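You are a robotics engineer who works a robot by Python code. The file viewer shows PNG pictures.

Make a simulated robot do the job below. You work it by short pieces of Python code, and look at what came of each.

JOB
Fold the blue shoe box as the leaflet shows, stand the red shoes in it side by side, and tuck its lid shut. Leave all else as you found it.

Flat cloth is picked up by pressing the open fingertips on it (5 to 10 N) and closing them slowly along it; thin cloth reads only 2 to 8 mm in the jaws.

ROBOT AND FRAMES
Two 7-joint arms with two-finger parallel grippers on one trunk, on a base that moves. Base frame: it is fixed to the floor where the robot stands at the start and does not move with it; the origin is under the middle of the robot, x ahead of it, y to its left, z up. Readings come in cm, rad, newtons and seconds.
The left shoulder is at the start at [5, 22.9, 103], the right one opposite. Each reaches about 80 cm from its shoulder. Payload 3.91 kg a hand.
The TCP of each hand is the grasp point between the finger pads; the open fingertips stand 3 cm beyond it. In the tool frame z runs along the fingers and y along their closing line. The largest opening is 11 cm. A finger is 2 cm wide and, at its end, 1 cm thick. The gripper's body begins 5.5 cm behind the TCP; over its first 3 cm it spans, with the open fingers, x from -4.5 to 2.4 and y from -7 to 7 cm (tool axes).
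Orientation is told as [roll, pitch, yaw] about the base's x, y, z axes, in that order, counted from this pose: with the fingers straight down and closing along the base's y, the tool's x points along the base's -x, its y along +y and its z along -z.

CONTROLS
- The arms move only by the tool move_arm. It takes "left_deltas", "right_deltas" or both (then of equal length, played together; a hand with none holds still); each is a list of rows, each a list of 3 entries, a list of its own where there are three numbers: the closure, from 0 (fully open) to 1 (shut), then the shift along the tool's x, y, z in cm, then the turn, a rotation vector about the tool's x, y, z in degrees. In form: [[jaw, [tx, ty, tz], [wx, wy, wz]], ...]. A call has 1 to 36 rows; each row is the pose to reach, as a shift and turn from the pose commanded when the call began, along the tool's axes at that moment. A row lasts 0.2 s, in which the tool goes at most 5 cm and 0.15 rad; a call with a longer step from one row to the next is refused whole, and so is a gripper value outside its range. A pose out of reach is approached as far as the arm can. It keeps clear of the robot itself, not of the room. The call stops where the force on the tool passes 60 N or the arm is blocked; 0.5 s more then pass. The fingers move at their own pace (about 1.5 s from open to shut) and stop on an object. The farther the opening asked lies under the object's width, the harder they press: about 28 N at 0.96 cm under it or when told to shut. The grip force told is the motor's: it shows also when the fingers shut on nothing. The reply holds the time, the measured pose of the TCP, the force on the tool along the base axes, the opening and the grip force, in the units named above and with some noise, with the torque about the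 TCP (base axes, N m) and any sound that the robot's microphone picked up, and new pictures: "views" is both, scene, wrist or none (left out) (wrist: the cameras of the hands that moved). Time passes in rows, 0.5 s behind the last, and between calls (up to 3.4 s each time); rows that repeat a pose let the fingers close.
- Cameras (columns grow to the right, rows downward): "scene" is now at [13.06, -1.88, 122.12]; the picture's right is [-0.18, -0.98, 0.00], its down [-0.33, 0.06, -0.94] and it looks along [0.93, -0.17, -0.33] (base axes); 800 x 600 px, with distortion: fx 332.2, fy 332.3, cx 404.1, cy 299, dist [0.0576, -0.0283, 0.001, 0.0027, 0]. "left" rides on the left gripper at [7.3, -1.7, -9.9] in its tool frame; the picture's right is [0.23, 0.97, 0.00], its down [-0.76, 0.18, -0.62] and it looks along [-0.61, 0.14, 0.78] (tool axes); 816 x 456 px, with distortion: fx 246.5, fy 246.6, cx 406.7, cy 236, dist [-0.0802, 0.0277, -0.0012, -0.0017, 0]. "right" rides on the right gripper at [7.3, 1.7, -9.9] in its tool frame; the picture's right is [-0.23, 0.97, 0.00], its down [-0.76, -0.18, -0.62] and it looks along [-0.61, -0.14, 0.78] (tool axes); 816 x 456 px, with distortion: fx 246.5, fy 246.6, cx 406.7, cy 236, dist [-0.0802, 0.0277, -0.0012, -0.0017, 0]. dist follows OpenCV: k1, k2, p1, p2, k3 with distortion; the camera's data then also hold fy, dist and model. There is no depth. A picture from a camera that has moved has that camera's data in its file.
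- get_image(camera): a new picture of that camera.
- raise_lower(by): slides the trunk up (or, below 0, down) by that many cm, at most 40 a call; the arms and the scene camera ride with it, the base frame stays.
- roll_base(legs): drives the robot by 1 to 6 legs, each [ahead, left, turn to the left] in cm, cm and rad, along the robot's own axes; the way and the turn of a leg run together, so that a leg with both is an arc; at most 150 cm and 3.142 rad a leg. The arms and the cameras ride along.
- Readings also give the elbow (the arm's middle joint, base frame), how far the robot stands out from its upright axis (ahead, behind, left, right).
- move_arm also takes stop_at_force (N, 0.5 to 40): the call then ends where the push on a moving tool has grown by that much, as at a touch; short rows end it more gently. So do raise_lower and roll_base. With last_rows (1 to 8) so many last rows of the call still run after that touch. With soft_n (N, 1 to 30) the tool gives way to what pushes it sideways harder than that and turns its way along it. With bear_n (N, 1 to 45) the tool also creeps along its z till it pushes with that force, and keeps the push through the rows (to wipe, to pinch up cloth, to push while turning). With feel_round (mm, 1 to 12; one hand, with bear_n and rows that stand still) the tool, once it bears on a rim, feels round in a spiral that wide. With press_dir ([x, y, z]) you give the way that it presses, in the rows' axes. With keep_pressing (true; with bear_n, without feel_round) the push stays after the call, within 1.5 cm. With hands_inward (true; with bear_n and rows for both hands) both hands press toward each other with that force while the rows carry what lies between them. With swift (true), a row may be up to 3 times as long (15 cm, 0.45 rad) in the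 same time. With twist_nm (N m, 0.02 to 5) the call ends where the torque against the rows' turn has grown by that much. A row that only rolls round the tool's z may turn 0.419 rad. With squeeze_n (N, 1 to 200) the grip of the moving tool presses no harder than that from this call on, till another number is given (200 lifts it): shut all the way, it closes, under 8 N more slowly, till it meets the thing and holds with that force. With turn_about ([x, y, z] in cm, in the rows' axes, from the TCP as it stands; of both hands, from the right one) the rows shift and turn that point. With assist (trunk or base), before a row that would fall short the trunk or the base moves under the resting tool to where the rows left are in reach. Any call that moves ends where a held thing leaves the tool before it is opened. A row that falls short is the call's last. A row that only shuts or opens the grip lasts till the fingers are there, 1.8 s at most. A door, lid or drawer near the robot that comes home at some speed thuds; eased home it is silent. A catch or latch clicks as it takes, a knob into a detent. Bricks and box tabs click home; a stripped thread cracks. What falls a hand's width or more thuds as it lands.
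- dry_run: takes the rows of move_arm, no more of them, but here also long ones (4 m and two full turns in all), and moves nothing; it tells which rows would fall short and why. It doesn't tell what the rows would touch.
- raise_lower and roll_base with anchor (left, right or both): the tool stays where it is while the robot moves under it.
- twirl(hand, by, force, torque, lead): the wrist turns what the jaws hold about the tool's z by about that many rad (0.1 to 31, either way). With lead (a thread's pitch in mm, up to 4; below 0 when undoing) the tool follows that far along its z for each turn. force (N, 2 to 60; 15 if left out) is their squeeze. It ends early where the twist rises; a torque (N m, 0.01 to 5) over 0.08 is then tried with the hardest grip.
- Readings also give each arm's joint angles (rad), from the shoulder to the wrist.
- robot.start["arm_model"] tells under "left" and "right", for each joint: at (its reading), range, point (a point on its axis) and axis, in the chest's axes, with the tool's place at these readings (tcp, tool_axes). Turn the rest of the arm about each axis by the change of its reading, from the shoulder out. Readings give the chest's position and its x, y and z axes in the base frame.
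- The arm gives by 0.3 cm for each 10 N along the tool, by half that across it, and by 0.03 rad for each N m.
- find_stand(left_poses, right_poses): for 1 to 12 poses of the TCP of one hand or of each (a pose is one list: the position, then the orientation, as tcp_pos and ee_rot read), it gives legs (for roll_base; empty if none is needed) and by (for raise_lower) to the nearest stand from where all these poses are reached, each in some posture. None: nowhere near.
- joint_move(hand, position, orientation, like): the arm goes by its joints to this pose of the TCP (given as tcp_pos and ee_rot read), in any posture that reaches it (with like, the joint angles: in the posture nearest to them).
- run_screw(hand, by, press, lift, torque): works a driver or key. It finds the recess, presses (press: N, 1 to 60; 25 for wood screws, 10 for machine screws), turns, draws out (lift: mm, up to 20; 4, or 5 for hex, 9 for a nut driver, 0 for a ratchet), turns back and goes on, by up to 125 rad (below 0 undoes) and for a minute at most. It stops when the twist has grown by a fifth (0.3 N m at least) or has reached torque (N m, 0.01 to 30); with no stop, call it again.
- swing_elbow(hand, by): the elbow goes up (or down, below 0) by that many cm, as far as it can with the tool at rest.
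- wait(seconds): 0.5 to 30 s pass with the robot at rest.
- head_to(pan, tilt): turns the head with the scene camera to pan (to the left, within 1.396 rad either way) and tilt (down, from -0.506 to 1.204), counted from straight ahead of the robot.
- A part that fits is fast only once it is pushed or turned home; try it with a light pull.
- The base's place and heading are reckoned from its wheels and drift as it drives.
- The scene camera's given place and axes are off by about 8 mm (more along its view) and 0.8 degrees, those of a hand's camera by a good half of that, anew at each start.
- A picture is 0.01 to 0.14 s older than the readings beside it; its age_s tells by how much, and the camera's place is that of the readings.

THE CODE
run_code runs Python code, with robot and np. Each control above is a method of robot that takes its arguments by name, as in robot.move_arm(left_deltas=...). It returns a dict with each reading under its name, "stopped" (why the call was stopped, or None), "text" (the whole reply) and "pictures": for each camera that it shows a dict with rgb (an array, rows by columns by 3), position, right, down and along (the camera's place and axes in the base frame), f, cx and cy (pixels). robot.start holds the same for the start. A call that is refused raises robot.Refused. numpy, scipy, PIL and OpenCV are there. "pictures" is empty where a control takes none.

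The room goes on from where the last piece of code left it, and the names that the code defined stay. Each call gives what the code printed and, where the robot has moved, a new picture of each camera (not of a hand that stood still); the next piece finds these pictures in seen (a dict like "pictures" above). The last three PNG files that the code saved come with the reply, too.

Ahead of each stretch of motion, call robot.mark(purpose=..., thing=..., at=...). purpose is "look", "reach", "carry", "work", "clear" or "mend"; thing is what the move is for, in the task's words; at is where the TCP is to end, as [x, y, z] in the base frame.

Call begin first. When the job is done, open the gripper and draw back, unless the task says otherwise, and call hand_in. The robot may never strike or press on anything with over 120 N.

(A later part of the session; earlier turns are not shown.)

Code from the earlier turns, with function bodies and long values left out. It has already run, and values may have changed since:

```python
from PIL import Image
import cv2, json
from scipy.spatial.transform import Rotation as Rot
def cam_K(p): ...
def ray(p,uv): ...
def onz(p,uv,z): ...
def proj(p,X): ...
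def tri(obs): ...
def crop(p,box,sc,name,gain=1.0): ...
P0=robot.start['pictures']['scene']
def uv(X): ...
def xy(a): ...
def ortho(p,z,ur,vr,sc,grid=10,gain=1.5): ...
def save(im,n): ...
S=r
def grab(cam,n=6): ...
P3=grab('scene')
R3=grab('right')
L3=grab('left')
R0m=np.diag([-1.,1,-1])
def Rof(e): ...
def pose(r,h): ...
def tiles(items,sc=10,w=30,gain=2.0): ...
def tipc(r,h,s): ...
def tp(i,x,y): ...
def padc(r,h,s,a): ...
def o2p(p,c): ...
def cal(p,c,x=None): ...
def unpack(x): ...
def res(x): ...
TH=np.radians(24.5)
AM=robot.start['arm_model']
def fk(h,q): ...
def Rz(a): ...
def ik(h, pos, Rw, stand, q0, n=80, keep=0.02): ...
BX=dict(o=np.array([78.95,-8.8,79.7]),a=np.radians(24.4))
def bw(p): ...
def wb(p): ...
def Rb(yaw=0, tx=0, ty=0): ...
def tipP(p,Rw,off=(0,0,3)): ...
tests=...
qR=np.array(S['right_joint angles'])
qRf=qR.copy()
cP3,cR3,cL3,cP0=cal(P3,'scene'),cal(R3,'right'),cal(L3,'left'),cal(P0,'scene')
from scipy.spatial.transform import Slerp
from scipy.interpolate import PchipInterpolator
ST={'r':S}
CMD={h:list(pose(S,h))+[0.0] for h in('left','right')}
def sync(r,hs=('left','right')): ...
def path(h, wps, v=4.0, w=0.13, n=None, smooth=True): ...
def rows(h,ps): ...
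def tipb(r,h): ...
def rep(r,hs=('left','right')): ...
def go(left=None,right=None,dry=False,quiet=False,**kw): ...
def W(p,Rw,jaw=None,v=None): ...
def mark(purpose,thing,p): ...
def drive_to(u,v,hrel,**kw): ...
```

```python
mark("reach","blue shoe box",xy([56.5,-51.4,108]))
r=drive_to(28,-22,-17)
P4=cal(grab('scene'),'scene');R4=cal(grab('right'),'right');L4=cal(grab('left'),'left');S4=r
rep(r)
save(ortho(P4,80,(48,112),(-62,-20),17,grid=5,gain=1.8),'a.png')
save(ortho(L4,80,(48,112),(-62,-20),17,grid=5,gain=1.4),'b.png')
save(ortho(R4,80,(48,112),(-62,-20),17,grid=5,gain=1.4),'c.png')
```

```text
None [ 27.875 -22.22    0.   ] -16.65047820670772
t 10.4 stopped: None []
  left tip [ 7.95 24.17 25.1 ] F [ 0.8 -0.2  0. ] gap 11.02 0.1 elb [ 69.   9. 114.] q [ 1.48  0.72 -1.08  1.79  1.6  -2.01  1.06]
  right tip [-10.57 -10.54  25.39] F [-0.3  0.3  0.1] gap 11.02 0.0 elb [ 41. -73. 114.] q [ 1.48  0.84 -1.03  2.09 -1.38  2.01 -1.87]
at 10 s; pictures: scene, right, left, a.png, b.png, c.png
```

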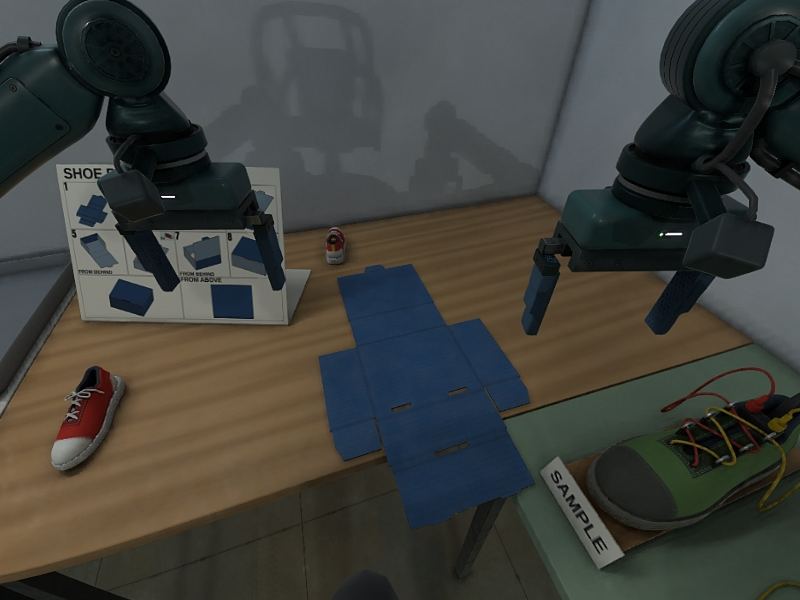

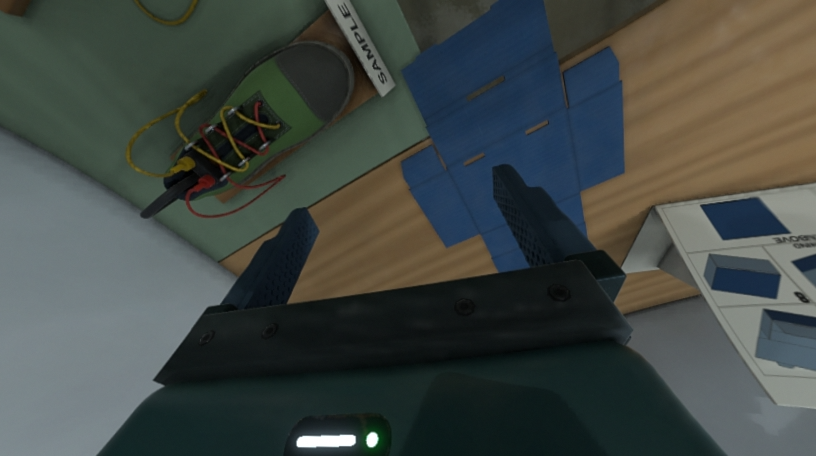

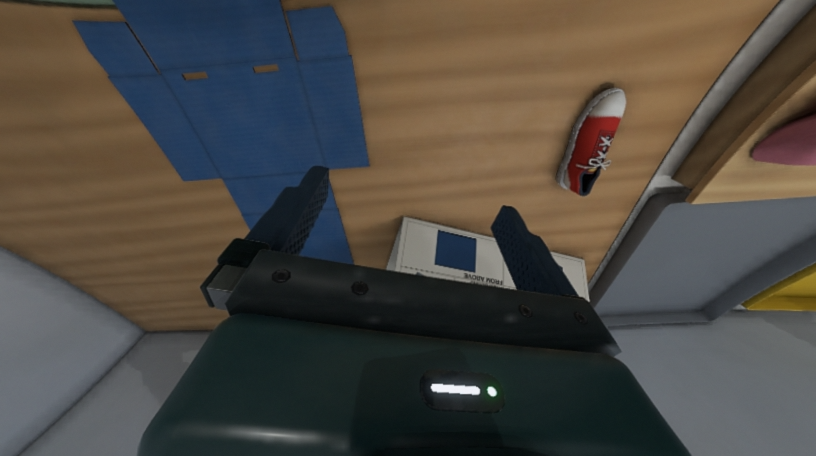

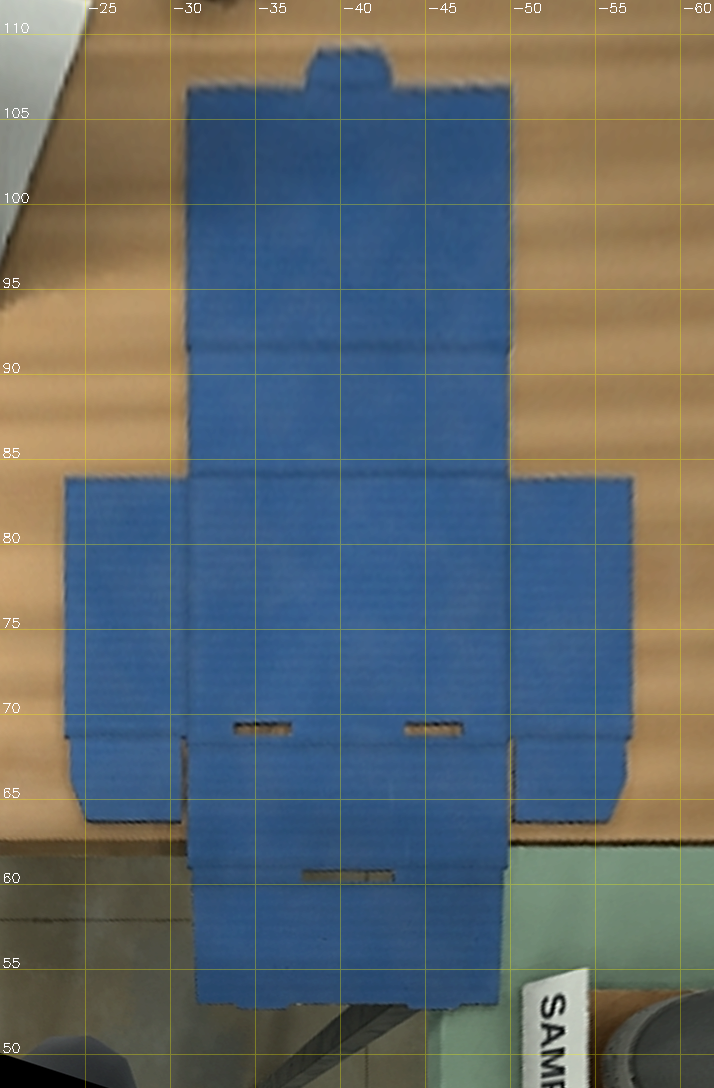

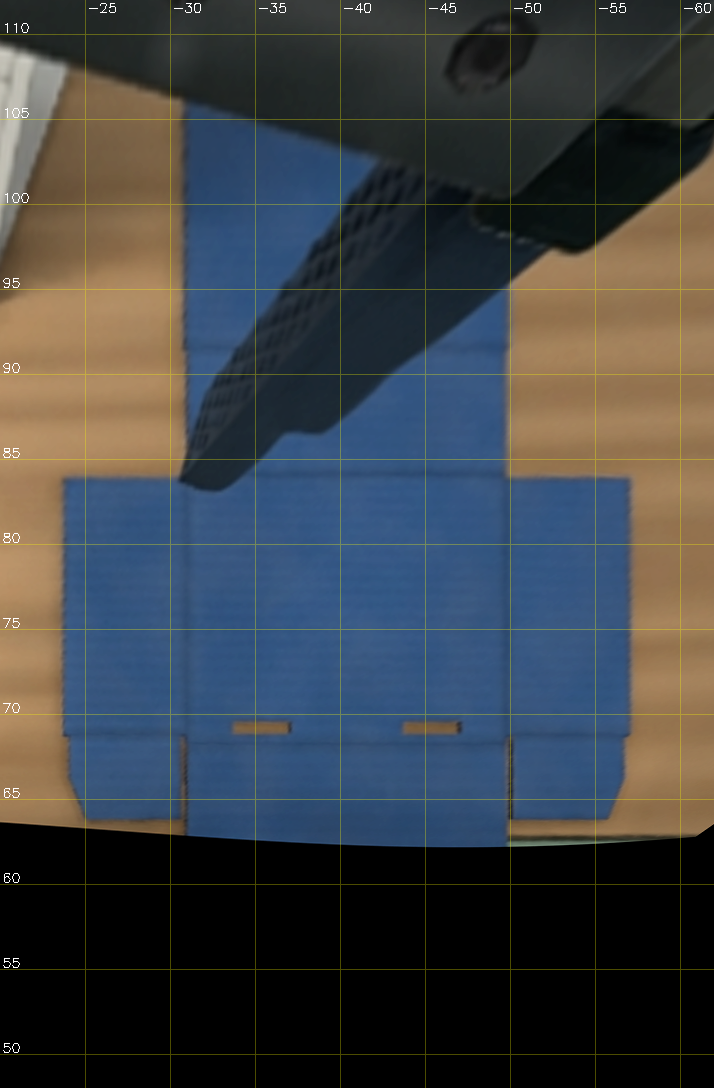

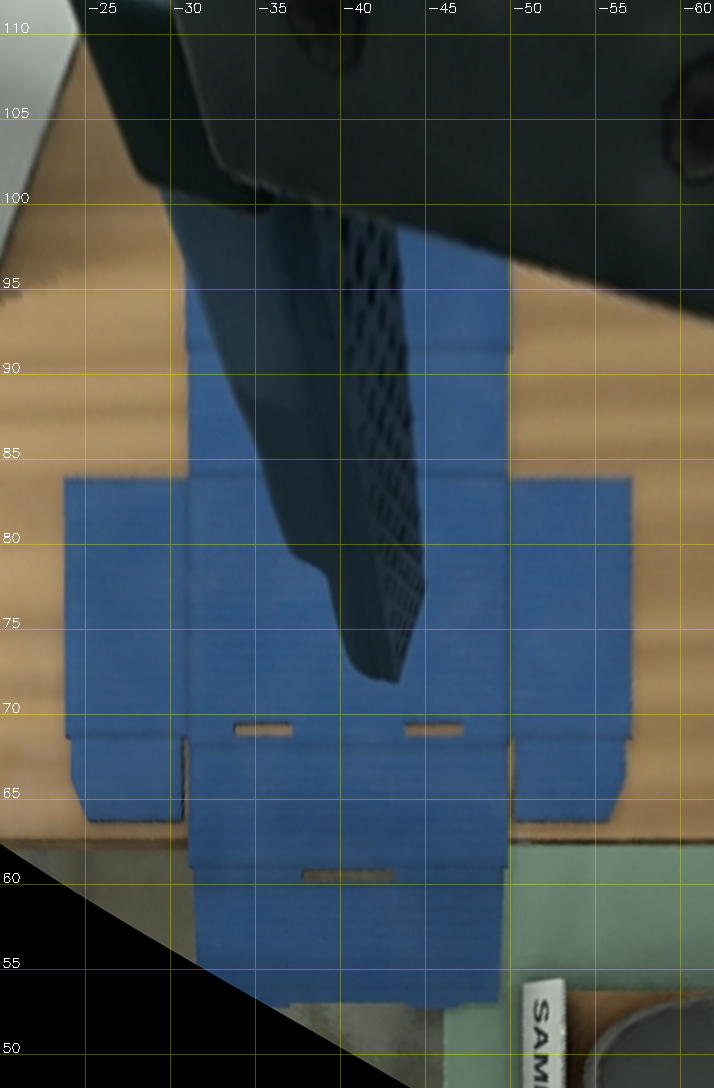

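```python
BX=dict(o=xy([68.25,-40.5,79.7]),a=TH)
def eul(Rw): return [float(a) for a in Rot.from_matrix(Rw@R0m.T).as_euler('xyz')]
def stand():
    r=ST['r'];c=r['chest position'];return [c[0],c[1],r['robot x, y, heading'][2],c[2]]
# box model for overlays; angles in degrees
def panels(sl=0,sr=0,el=0,er=0,f=0,t1=0,t2=0,b=0,l=0,tb=0,zc=0.15):
    def T(p,ax,a):
        M=np.eye(4);M[:3,:3]=Rot.from_rotvec(np.radians(a)*np.array(ax,float)).as_matrix();M[:3,3]=p;return M
    def ap(M,pts): return np.array([(M@np.r_[q,0,1])[:3] for q in pts])
    o={};B=T([0,0,zc],[1,0,0],0)
    o['base']=ap(B,[(0,-9.42),(0,9.42),(15.95,9.42),(15.95,-9.42)])
    for s,a,e,n in((1,sl,el,'l'),(-1,sr,er,'r')):
        M=B@T([0,s*9.42,0],[s,0,0],a);o['side'+n]=ap(M,[(0.47,0),(0.47,s*7.28),(15.65,s*7.28),(15.65,0)])
        E=M@T([0.47,0,0],[0,1,0],e);o['ear'+n]=ap(E,[(0,s*.38),(0,s*6.93),(-2.5,s*6.93),(-5.02,s*6.0),(-5.02,s*.38)])
        o['slot'+n]=ap(B,[(.53,s*3.3),(.53,s*6.7),(1.3,s*6.7),(1.3,s*3.3)])
    F=B@T([0,0,0],[0,1,0],f);o['front']=ap(F,[(0,-9.42),(0,9.42),(-7.25,9.42),(-7.25,-9.42)])
    T1=F@T([-7.25,0,0],[0,1,0],t1);o['top']=ap(T1,[(0,-9.1),(0,9.1),(-1,9.1),(-1,-9.1)]);o['slot']=ap(T1,[(-.15,-2.73),(-.15,2.73),(-.85,2.73),(-.85,-2.73)])
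    T2=T1@T([-1,0,0],[0,1,0],t2);o['inner']=ap(T2,[(0,-9.1),(0,9.1),(-7,8.85),(-7,6.6),(-7.35,6.5),(-7.35,3.5),(-7,3.4),(-7,-3.4),(-7.35,-3.5),(-7.35,-6.5),(-7,-6.6),(-7,-8.85)])
    K=B@T([15.95,0,0],[0,-1,0],b);o['back']=ap(K,[(0,-9.42),(0,9.42),(7.25,9.42),(7.25,-9.42)])
    Ld=K@T([7.25,0,0],[0,-1,0],l);o['lid']=ap(Ld,[(0,-9.55),(0,9.55),(15.45,9.55),(15.45,-9.55)])
    Tb=Ld@T([15.3,0,0],[0,-1,0],tb);o['tab']=ap(Tb,[(0,-2.5),(0,2.5),(1.3,2.5),(2.45,1.9),(2.45,-1.9),(1.3,-2.5)])
    return o
def over(p,box,sc,name,gain=1.6,only=None,extra=(),**ang):
    im=Image.fromarray(np.clip(p['rgb']*float(gain),0,255).astype(np.uint8)).crop(box);im=np.array(im.resize((int(im.width*sc),int(im.height*sc)),Image.BICUBIC))
    ov=im.copy()
    polys=[q for k,q in panels(**ang).items() if only is None or k in only]+list(extra)
    for q in polys:
        q=np.array(q,float);pts=np.vstack([np.linspace(q[i],q[(i+1)%len(q)],12) for i in range(len(q))]);Xw=bw(pts)
        d=(Xw-p['position']);ok=(d@p['along'])/np.linalg.norm(d,axis=1)>0.38
        px=(proj(p,Xw)-np.array(box[:2])+.5)*sc-.5
        for i in range(len(px)-1):
            if ok[i] and ok[i+1]: cv2.line(ov,tuple((px[i]*8).astype(int)),tuple((px[i+1]*8).astype(int)),(255,255,0),1,cv2.LINE_AA,3)
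    im=cv2.addWeighted(im,.45,ov,.55,0)
    if name: save(im,name)
    return im
def G(c,n=4): return cal(grab(c,n),c)
Rh=Rb(90,20)
pt=tipP((11,-3,10),Rh)
q,e,el=ik('right',pt,Rh,stand(),qRf);print(q,e,uv(el))
mark("reach","blue shoe box floor, to hold it down",tipP((11,-3,0.65),Rh))
r=robot.joint_move(hand='right',position=[float(a) for a in pt],orientation=eul(Rh),like=[float(a) for a in q])
ST['r']=r;sync(r,['right']);rep(r)
print(Rot.from_matrix(Rh.T@pose(r,'right')[1]).as_rotvec())
p=G('right');print((p['position']-pose(r,'right')[0])@pose(r,'right')[1])
over(G('scene'),(280,230,560,550),3.5,'a.png');over(p,(0,0,816,456),1.5,'b.png')
```

```text
[ 1.268  0.341 -1.175  1.149  1.504 -1.557 -1.117] 3.251396259367644e-05 [ 51.4   -61.86  106.995]
t 16.6 stopped: None []
  left tip [ 7.97 23.9  25.1 ] F [-0.3 -0.4 -0.3] gap 11.02 0.0 elb [ 69.   9. 114.] q [ 1.48  0.72 -1.08  1.79  1.6  -2.01  1.06]
  right tip [11.03 -3.08 10.03] F [-0.2 -0.7  0.9] gap 11.02 0.1 elb [ 52. -62. 107.] q [ 1.27  0.33 -1.16  1.14  1.49 -1.57 -1.12]
[ 0.     0.001 -0.002]
[ 7.214  2.401 -9.566]
at 17 s; pictures: scene, right, a.png, b.png
```

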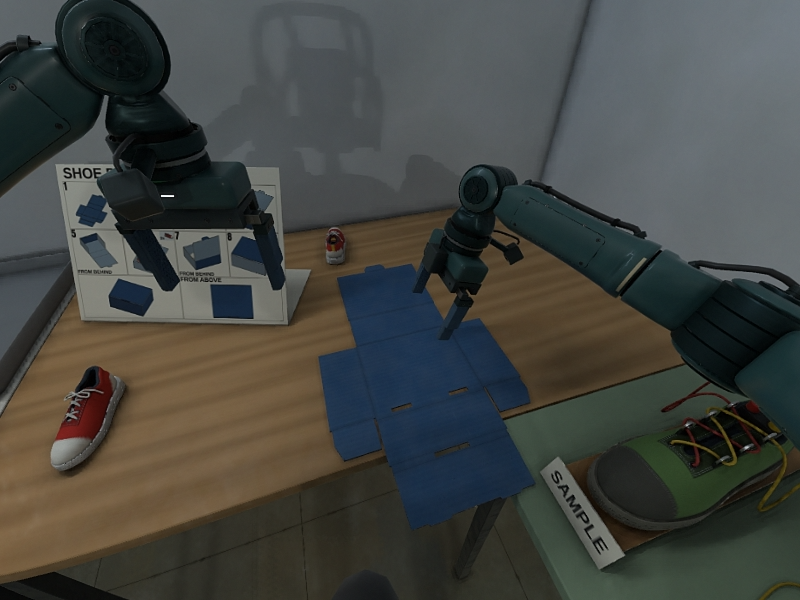

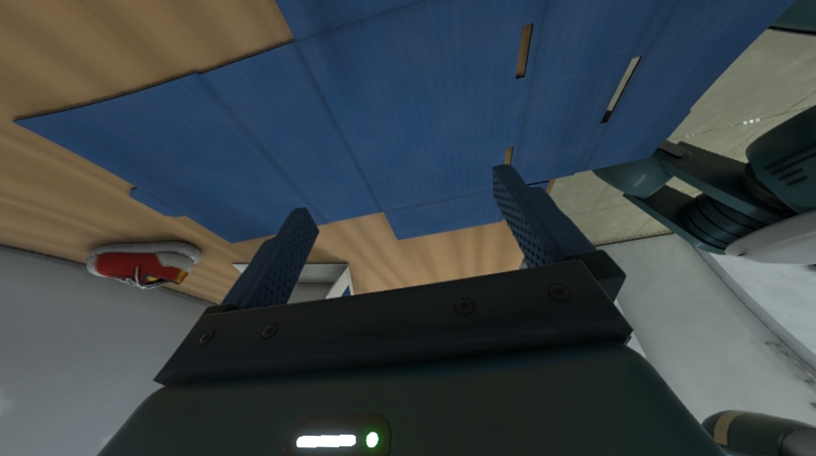

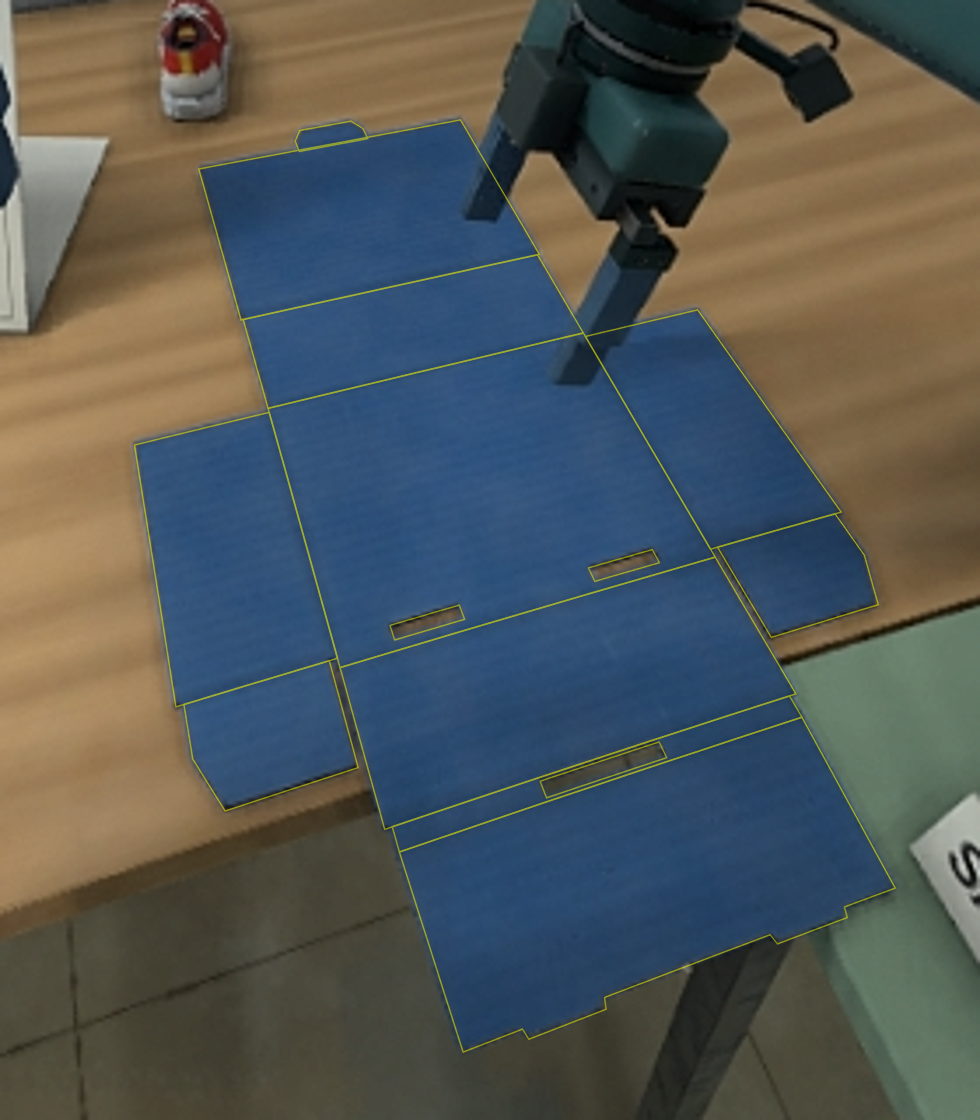

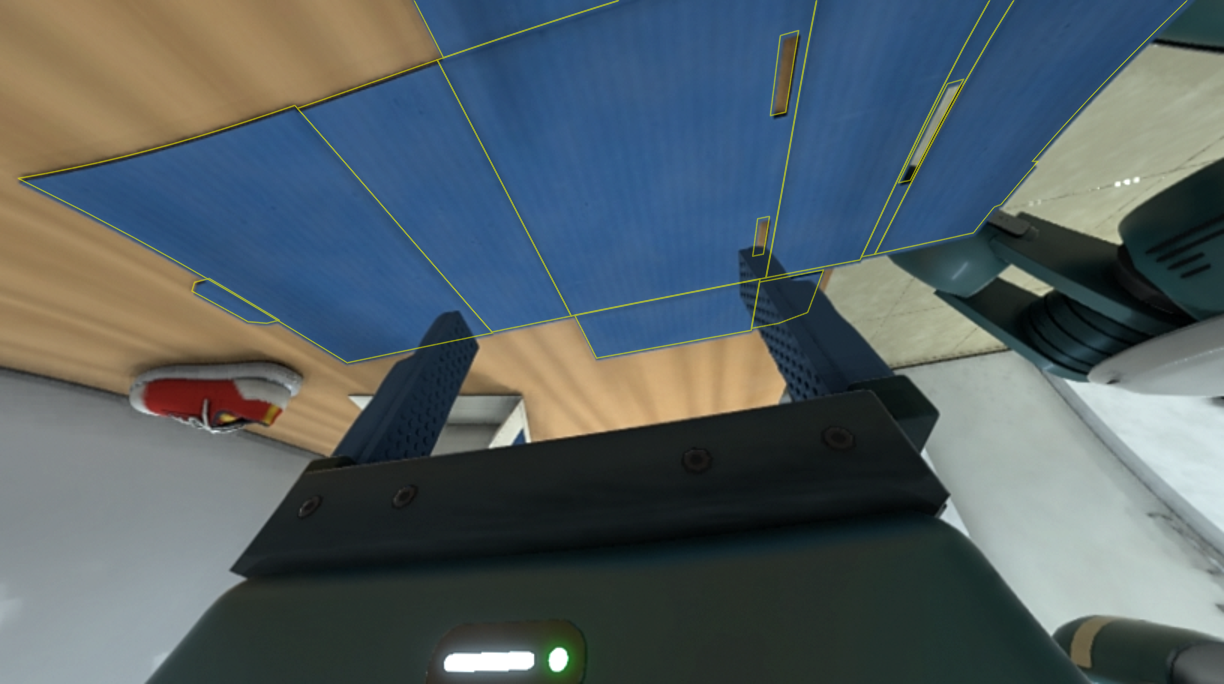

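```python
Rl=Rb(-90)
pl=path('left',[W((6,19.5,8),Rl,0.95),W((6,18.1,1.0),Rl,1.0)],w=0.145)
pr=path('right',[W((10.5,-3,1.5),Rh,0.6)],n=len(pl))
go(pl,pr,dry=True)
mark("reach","left side wall of the blue shoe box",pl[-1][0])
r=go(pl,pr)
mark("work","hold the blue shoe box floor down",tipP((10.5,-3,0.6),Rh))
r=go(right=path('right',[W((10.5,-3,-0.3),Rh)],v=0.15),stop_at_force=4)
print(r['text'])
over(G('left'),(200,40,600,300),3,'a.png')
```

```text
dry 11 every row is in reach
t 19.3 stopped: None []
  left tip [ 6.13 18.32  0.95] F [ 0.5 -0.2  0.4] gap 0.0 22.1 elb [ 68.   7. 107.] q [ 1.28  0.62 -1.58  1.74  1.3  -1.44 -0.13]
  right tip [10.62 -3.11  1.42] F [-0.3 -1.   0.6] gap 4.4 0.0 elb [ 50. -61. 103.] q [ 1.12  0.31 -1.18  1.08  1.41 -1.44 -1.2 ]
t 21.2 stopped: stopped in row 7 (right hand): the force on the tool changed by as much as was asked; the commanded pose now lies on the row's line, as far along as the tool got []
  right tip [10.55 -2.94  0.98] F [-0.4 -0.9 -0.1] gap 4.4 0.0 elb [ 50. -61. 102.] q [ 1.12  0.31 -1.18  1.07  1.4  -1.44 -1.21]
time: 21.2
left_tcp_pos: [76.88, 10.67, 83.69]
left_ee_rot: [0.003, 0.002, -1.144]
left_ft_force: [-0.3, -0.2, -0.4]
left_moment: [-0.02, 0.01, 0.0]
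left_finger_gap: 0.0
left_gripper_force: 22.2
left_joint angles: [1.276, 0.621, -1.581, 1.744, 1.3, -1.436, -0.134]
left_elbow: [59.43, 34.59, 107.39]
right_tcp_pos: [90.14, -7.78, 83.5]
right_ee_rot: [-0.001, -0.348, 1.996]
right_ft_force: [0.0, -1.0, -0.1]
right_moment: [-0.03, 0.0, 0.03]
right_finger_gap: 4.4
right_gripper_force: 0.0
right_joint angles: [1.115, 0.307, -1.176, 1.072, 1.401, -1.436, -1.206]
right_elbow: [70.89, -34.41, 102.4]
right joints allow a turn about the tool's z of: [4.189, -1.745]
trunk travel left (down, up): [-37.0, 13.3]
robot x, y, heading: [34.75, -8.04, 0.129]
stands out: [62.0, 29.5, 45.3, 37.8]
chest position: [34.75, -8.35, 114.95]
chest axes: [[0.9912, 0.1327, 0.0001], [-0.1327, 0.9912, 0.0], [-0.0001, 0.0, 1.0]]
head pan, tilt: [0.0, 0.719]
stopped in row 7 (right hand): the force on the tool changed by as much as was asked; the commanded pose now lies on the row's line, as far along as the tool got
at 21 s; pictures: scene, right, left, a.png
```

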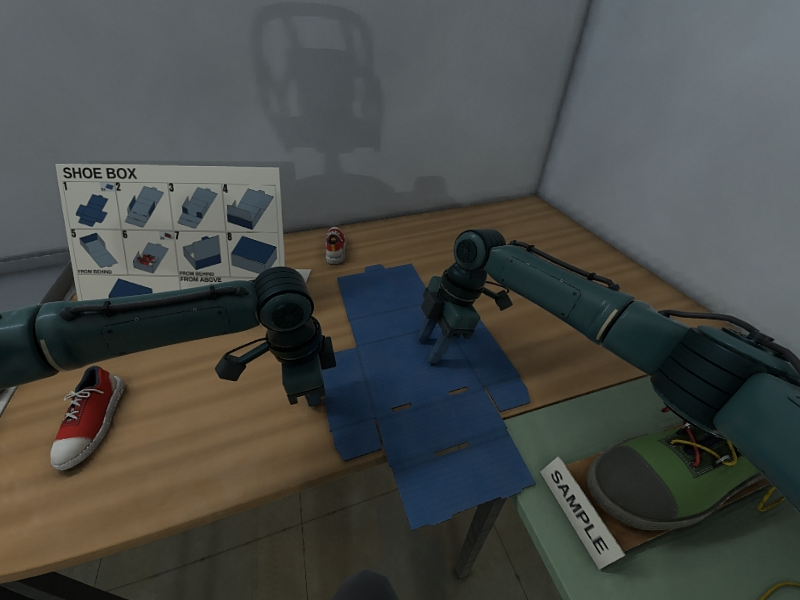

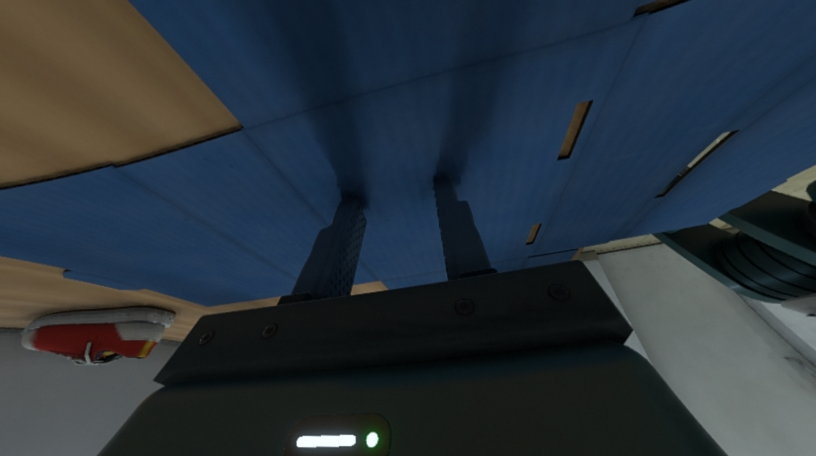

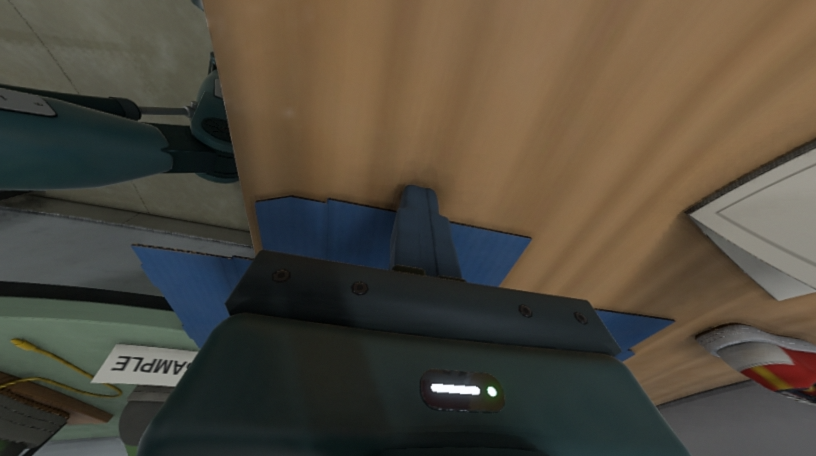

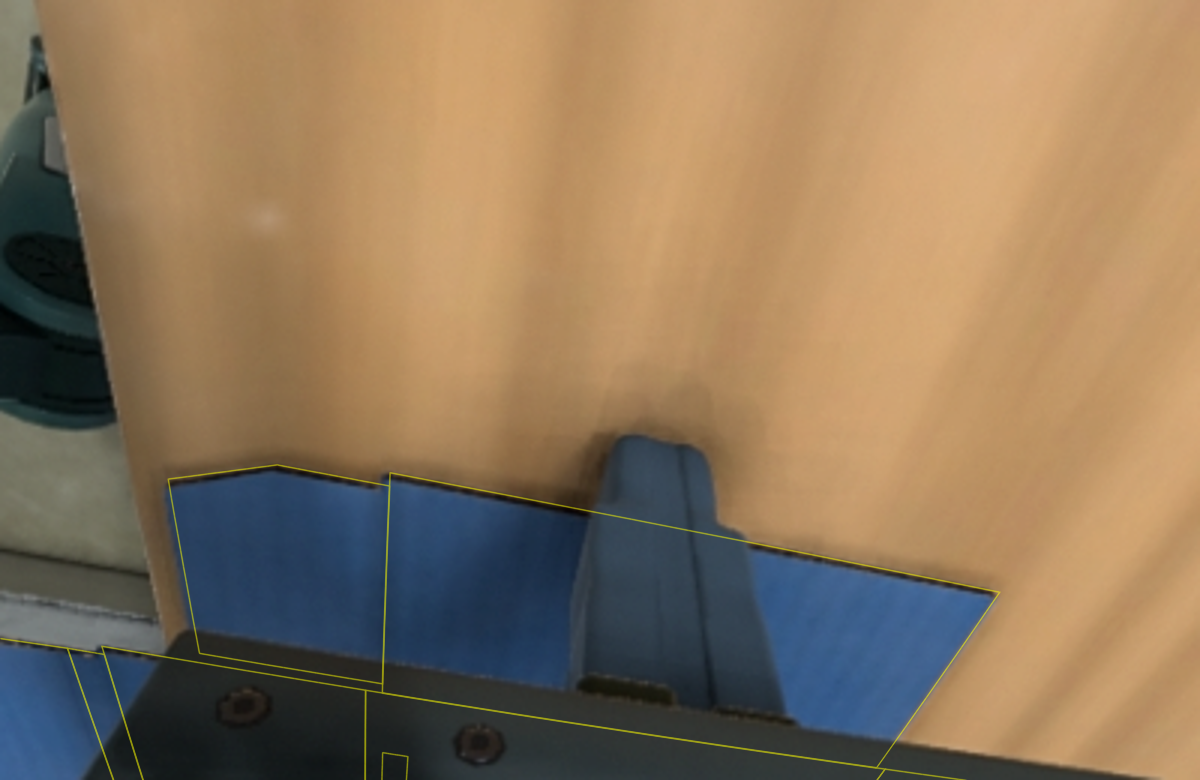

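```python
def tdir(h,d): 
    v_=CMD[h][1].T@(Rz(BX['a'])@np.array(d,float));return [float(a) for a in v_/np.linalg.norm(v_)]
def still(h,n=3,jaw=None): return [(CMD[h][0],CMD[h][1],CMD[h][2] if jaw is None else jaw)]*n
r=go(right=still('right',4),bear_n=9,press_dir=tdir('right',(0,0,-1)),keep_pressing=True)
print(r['text'].split('head pan')[1])
mark("reach","left side wall's edge",tipP((6,18.0,0.1),Rl))
r=go(left=path('left',[W((6,18.0,-0.3),Rl)],v=0.08),stop_at_force=2.5);rep(r,['right'])
```

```text
t 22.2 stopped: None ['left_mean force: [0.24, 0.11, -0.2]', 'right_mean force: [-0.52, -1.02, 7.69]']
  right tip [10.52 -2.92  0.95] F [-1.9 -1.   9.2] gap 4.38 0.0 elb [ 50. -61. 102.] q [ 1.11  0.3  -1.18  1.07  1.4  -1.44 -1.21]
, tilt: [0.0, 0.719]
t 25.1 stopped: stopped in row 12 (left hand): the force on the tool changed by as much as was asked; the commanded pose now lies on the row's line, as far along as the tool got []
  left tip [ 5.97 18.04  0.16] F [-0.2 -0.5  0.9] gap 0.0 21.8 elb [ 68.   7. 107.] q [ 1.26  0.61 -1.59  1.73  1.29 -1.42 -0.13]
t 25.1 stopped: stopped in row 12 (left hand): the force on the tool changed by as much as was asked; the commanded pose now lies on the row's line, as far along as the tool got []
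  right tip [10.52 -2.92  0.96] F [-1.5 -1.8  9. ] gap 4.38 0.1 elb [ 50. -61. 102.] q [ 1.11  0.3  -1.18  1.07  1.4  -1.44 -1.21]
at 25 s; pictures: scene, left
```

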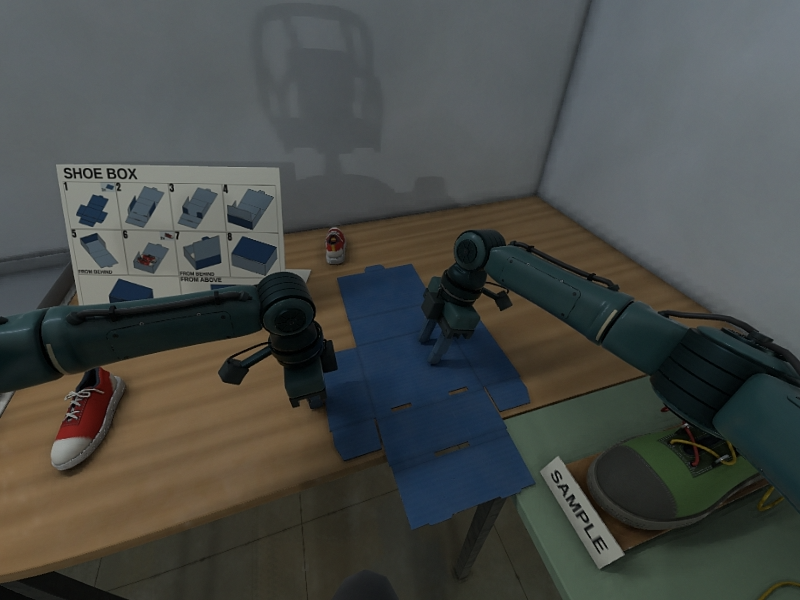

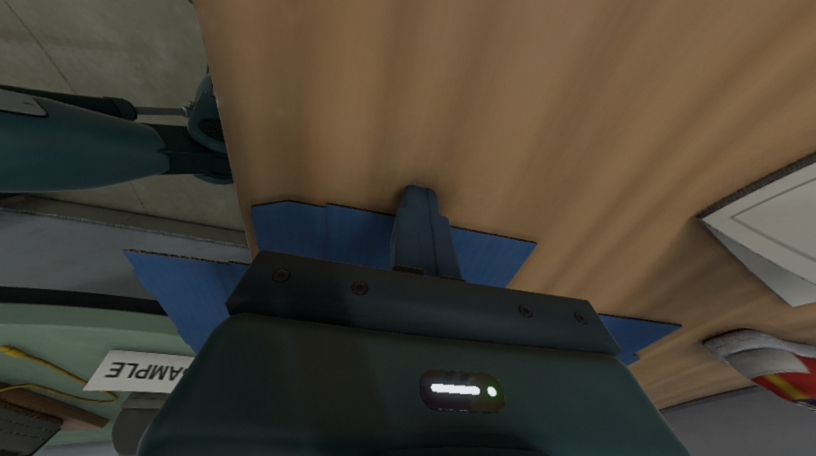

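```python
BX['o'][2]=79.87
mark("work","left side wall: take its edge",tipP((6,17.65,0.04),Rl))
r=go(left=path('left',[W((6,17.9,0.05),Rl),W((6,17.3,0.05),Rl)],v=0.06,smooth=False),stop_at_force=3.5);rep(r,['right'])
p=G('left');over(p,(200,100,600,300),3,'a.png')
```

```text
t 28.3 stopped: stopped in row 13 (left hand): the force on the tool changed by as much as was asked; the commanded pose now lies on the row's line, as far along as the tool got []
  left tip [ 6.2  17.66  0.09] F [-0.3 -0.1 -0.2] gap 0.0 21.6 elb [ 68.   6. 107.] q [ 1.26  0.6  -1.58  1.72  1.29 -1.43 -0.13]
t 28.3 stopped: stopped in row 13 (left hand): the force on the tool changed by as much as was asked; the commanded pose now lies on the row's line, as far along as the tool got []
  right tip [10.53 -2.92  0.79] F [-2.1 -1.1  9.2] gap 4.38 0.1 elb [ 50. -61. 102.] q [ 1.11  0.3  -1.18  1.07  1.4  -1.44 -1.21]
at 28 s; pictures: scene, left, a.png
```

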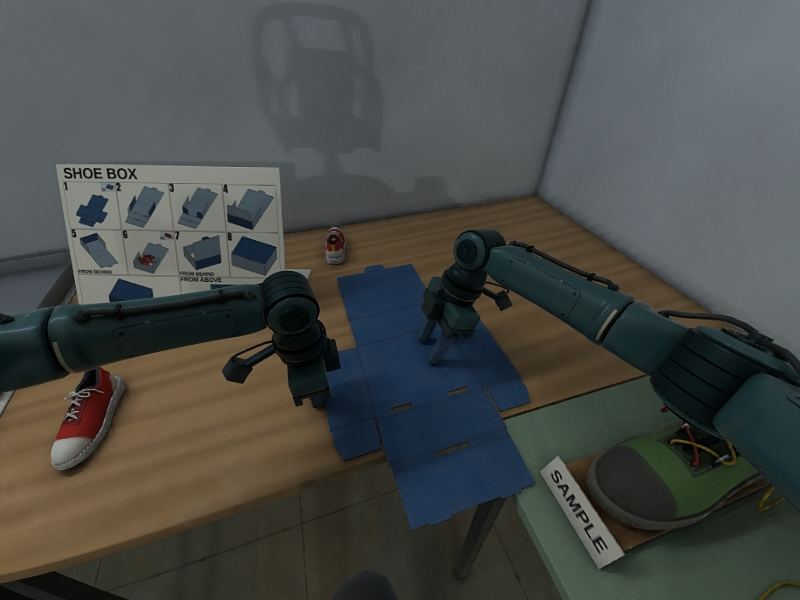

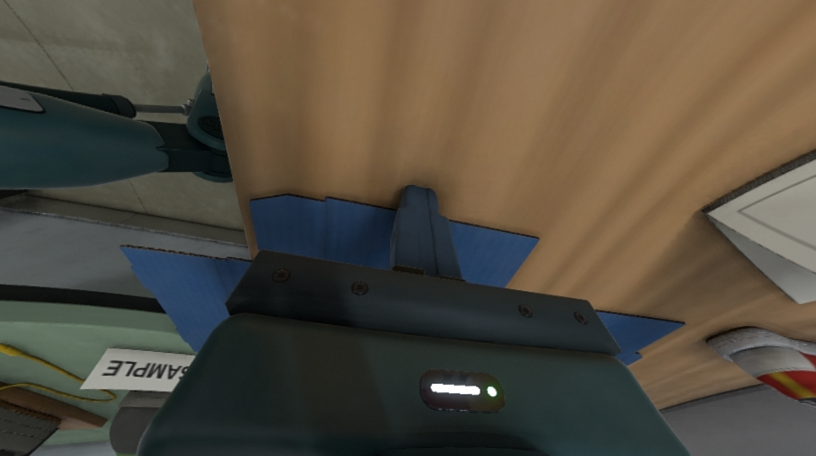

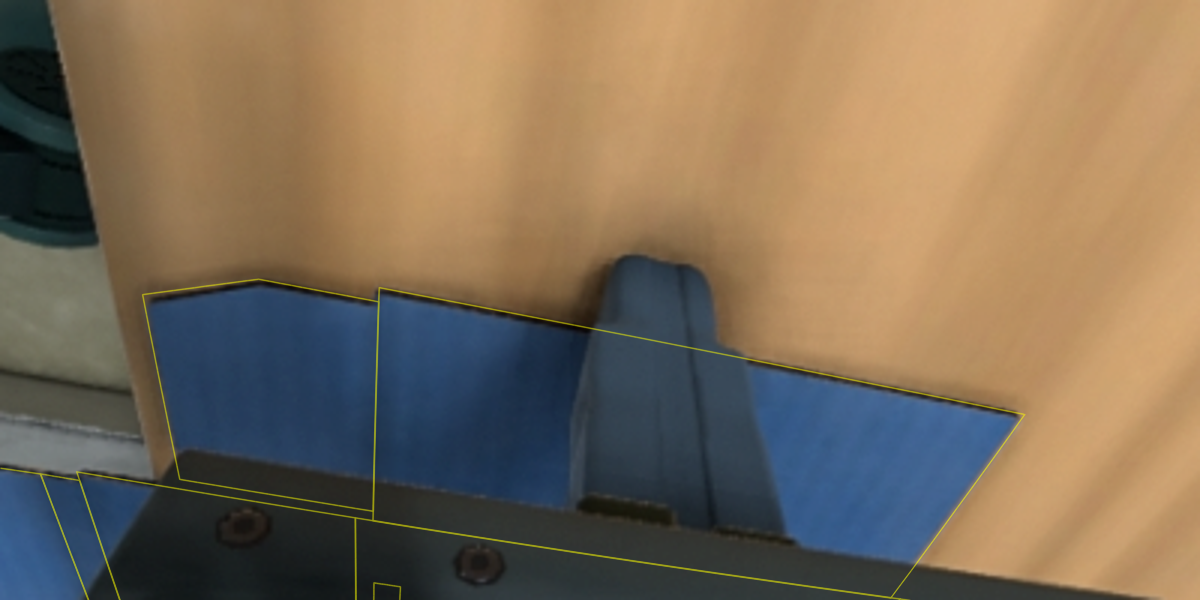

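```python
def arcpt(s,X,th,pre,lean=0,y0=17.6,z0=0.03):
    # leading lower edge of the shut fingers follows the wall's edge
    t=np.radians(th);Rw=Rb(-90*s,-lean*s)
    e=np.array([X,s*(y0-1-7.28+(7.28-pre)*np.cos(t)),z0+(7.28-pre)*np.sin(t)])
    return (tipP(e,Rw,(-1,0,3)),Rw,1.0)
ps=[arcpt(1,6.1,0,.15),arcpt(1,6.1,0,.28),arcpt(1,6.1,0,.3)]+[arcpt(1,6.1,a,.3+a*.003,lean=a*.2) for a in(1,2.5,5,8,11,14,17,20,23)]
mark("work","left side wall: lift",ps[-1][0])
r=go(left=ps+[ps[-1]]*2);rep(r,['right'])
over(G('left'),(150,100,650,330),2.4,'a.png',sl=23)
over(G('scene'),(280,230,560,550),3.5,'b.png',sl=23)
```

```text
t 31.1 stopped: None ['left_mean force: [-0.36, 0.13, 0.06]', 'right_mean force: [1.37, -2.86, 9.36]']
  left tip [ 6.06 16.75  2.78] F [ 0.3 -0.   0.3] gap 0.0 21.9 elb [ 69.   7. 107.] q [ 1.28  0.64 -1.53  1.77  1.33 -1.4  -0.14]
t 31.1 stopped: None ['left_mean force: [-0.36, 0.13, 0.06]', 'right_mean force: [1.37, -2.86, 9.36]']
  right tip [10.51 -3.02  0.67] F [ 0.  -2.5  9.6] gap 4.39 0.0 elb [ 50. -61. 102.] q [ 1.12  0.31 -1.18  1.07  1.4  -1.44 -1.21]
at 31 s; pictures: scene, left, a.png, b.png
```

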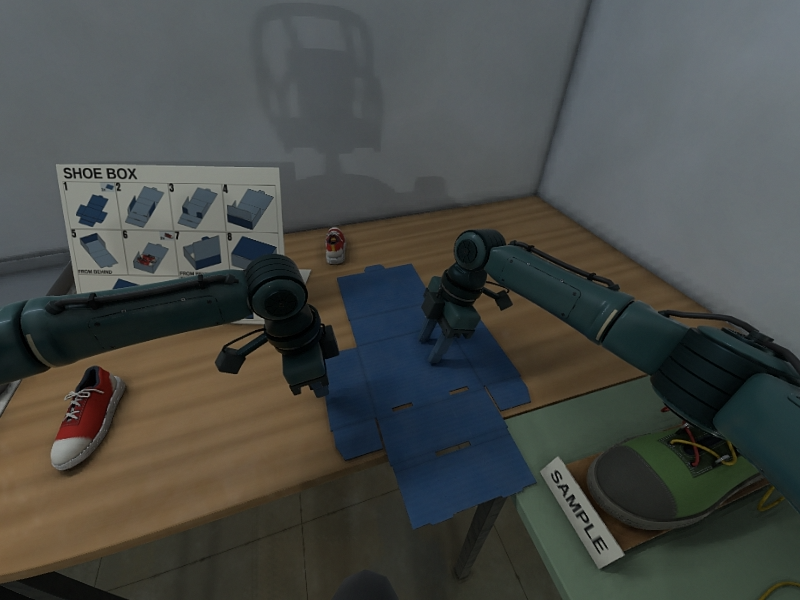

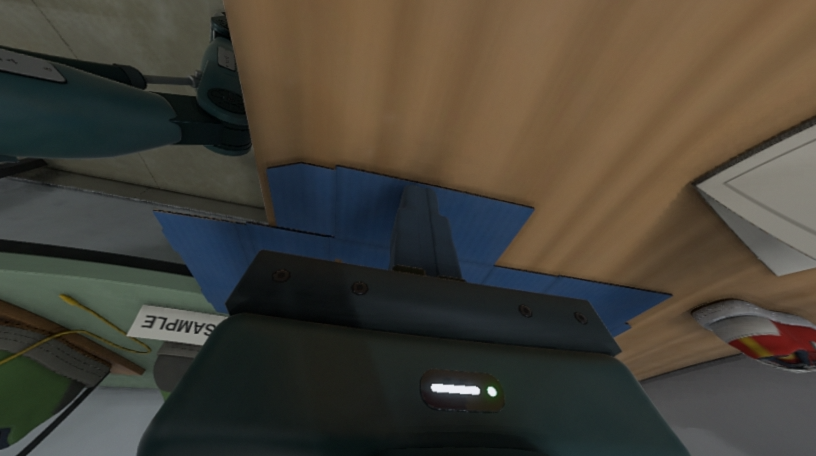

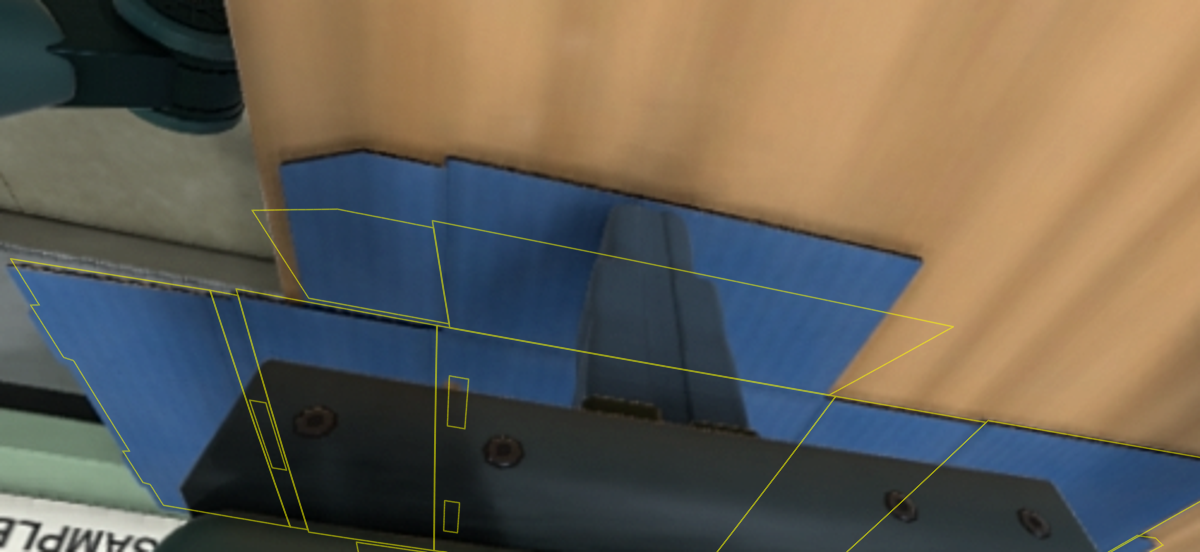

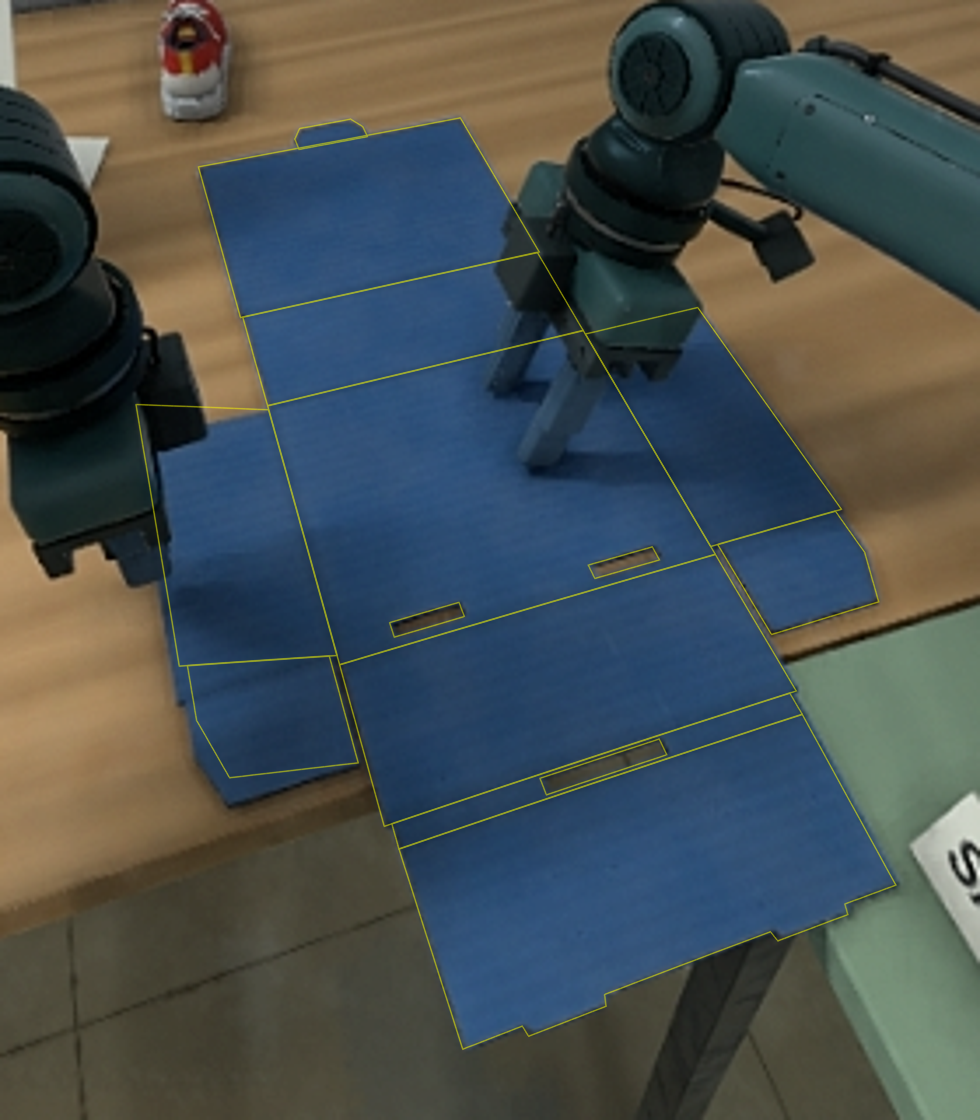

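```python
Rl40=Rb(-90,-40)
pl=path('left',[W((-8.2,28.5,2.0),Rl40,1.0)],w=0.11)
Rh=CMD['right'][1];t0=CMD['right'][0];B_=Rz(BX['a'])
pr=path('right',[(t0+B_@[-0.6,4.5,0],Rh),(t0+B_@[-4.0,8.0,0],Rh),(t0+B_@[-10.3,8.5,0],Rh)],v=0.9)
go(pl,dry=True);go(right=pr,dry=True)
mark("mend","left side wall: come at it from below the table edge",pl[-1][0])
r=go(left=pl)
mark("carry","blue shoe box blank: slide its left wall over the table edge",pr[-1][0])
r=go(right=pr+[pr[-1]]*2,bear_n=7,press_dir=tdir('right',(0,0,-1)),keep_pressing=True)
BX0=dict(o=BX['o'].copy(),a=BX['a'])
BX['o']=BX0['o']+B_@[-10.3,8.4,0]
P=G('scene');over(P,(200,230,560,600),3,'a.png');over(G('left'),(0,0,816,456),1.5,'b.png');over(G('right'),(0,0,816,456),1.5,'c.png')
```

```text
dry 6 every row is in reach
dry 18 every row is in reach
t 32.8 stopped: None []
  left tip [-8.22 28.57  2.15] F [0.1 0.4 0.3] gap 0.0 21.7 elb [ 51.  27. 113.] q [ 0.83  1.53 -1.55  2.38  1.4  -0.47 -0.6 ]
t 36.9 stopped: None ['left_mean force: [0.23, 0.32, 0.28]', 'right_mean force: [1.91, 1.21, 7.17]']
  right tip [0.22 5.59 0.73] F [2.8 0.1 7.2] gap 4.38 0.1 elb [ 46. -63.  99.] q [ 0.97  0.42 -1.22  1.65  1.27 -1.42 -0.77]
at 37 s; pictures: scene, right, left, a.png, b.png, c.png
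```

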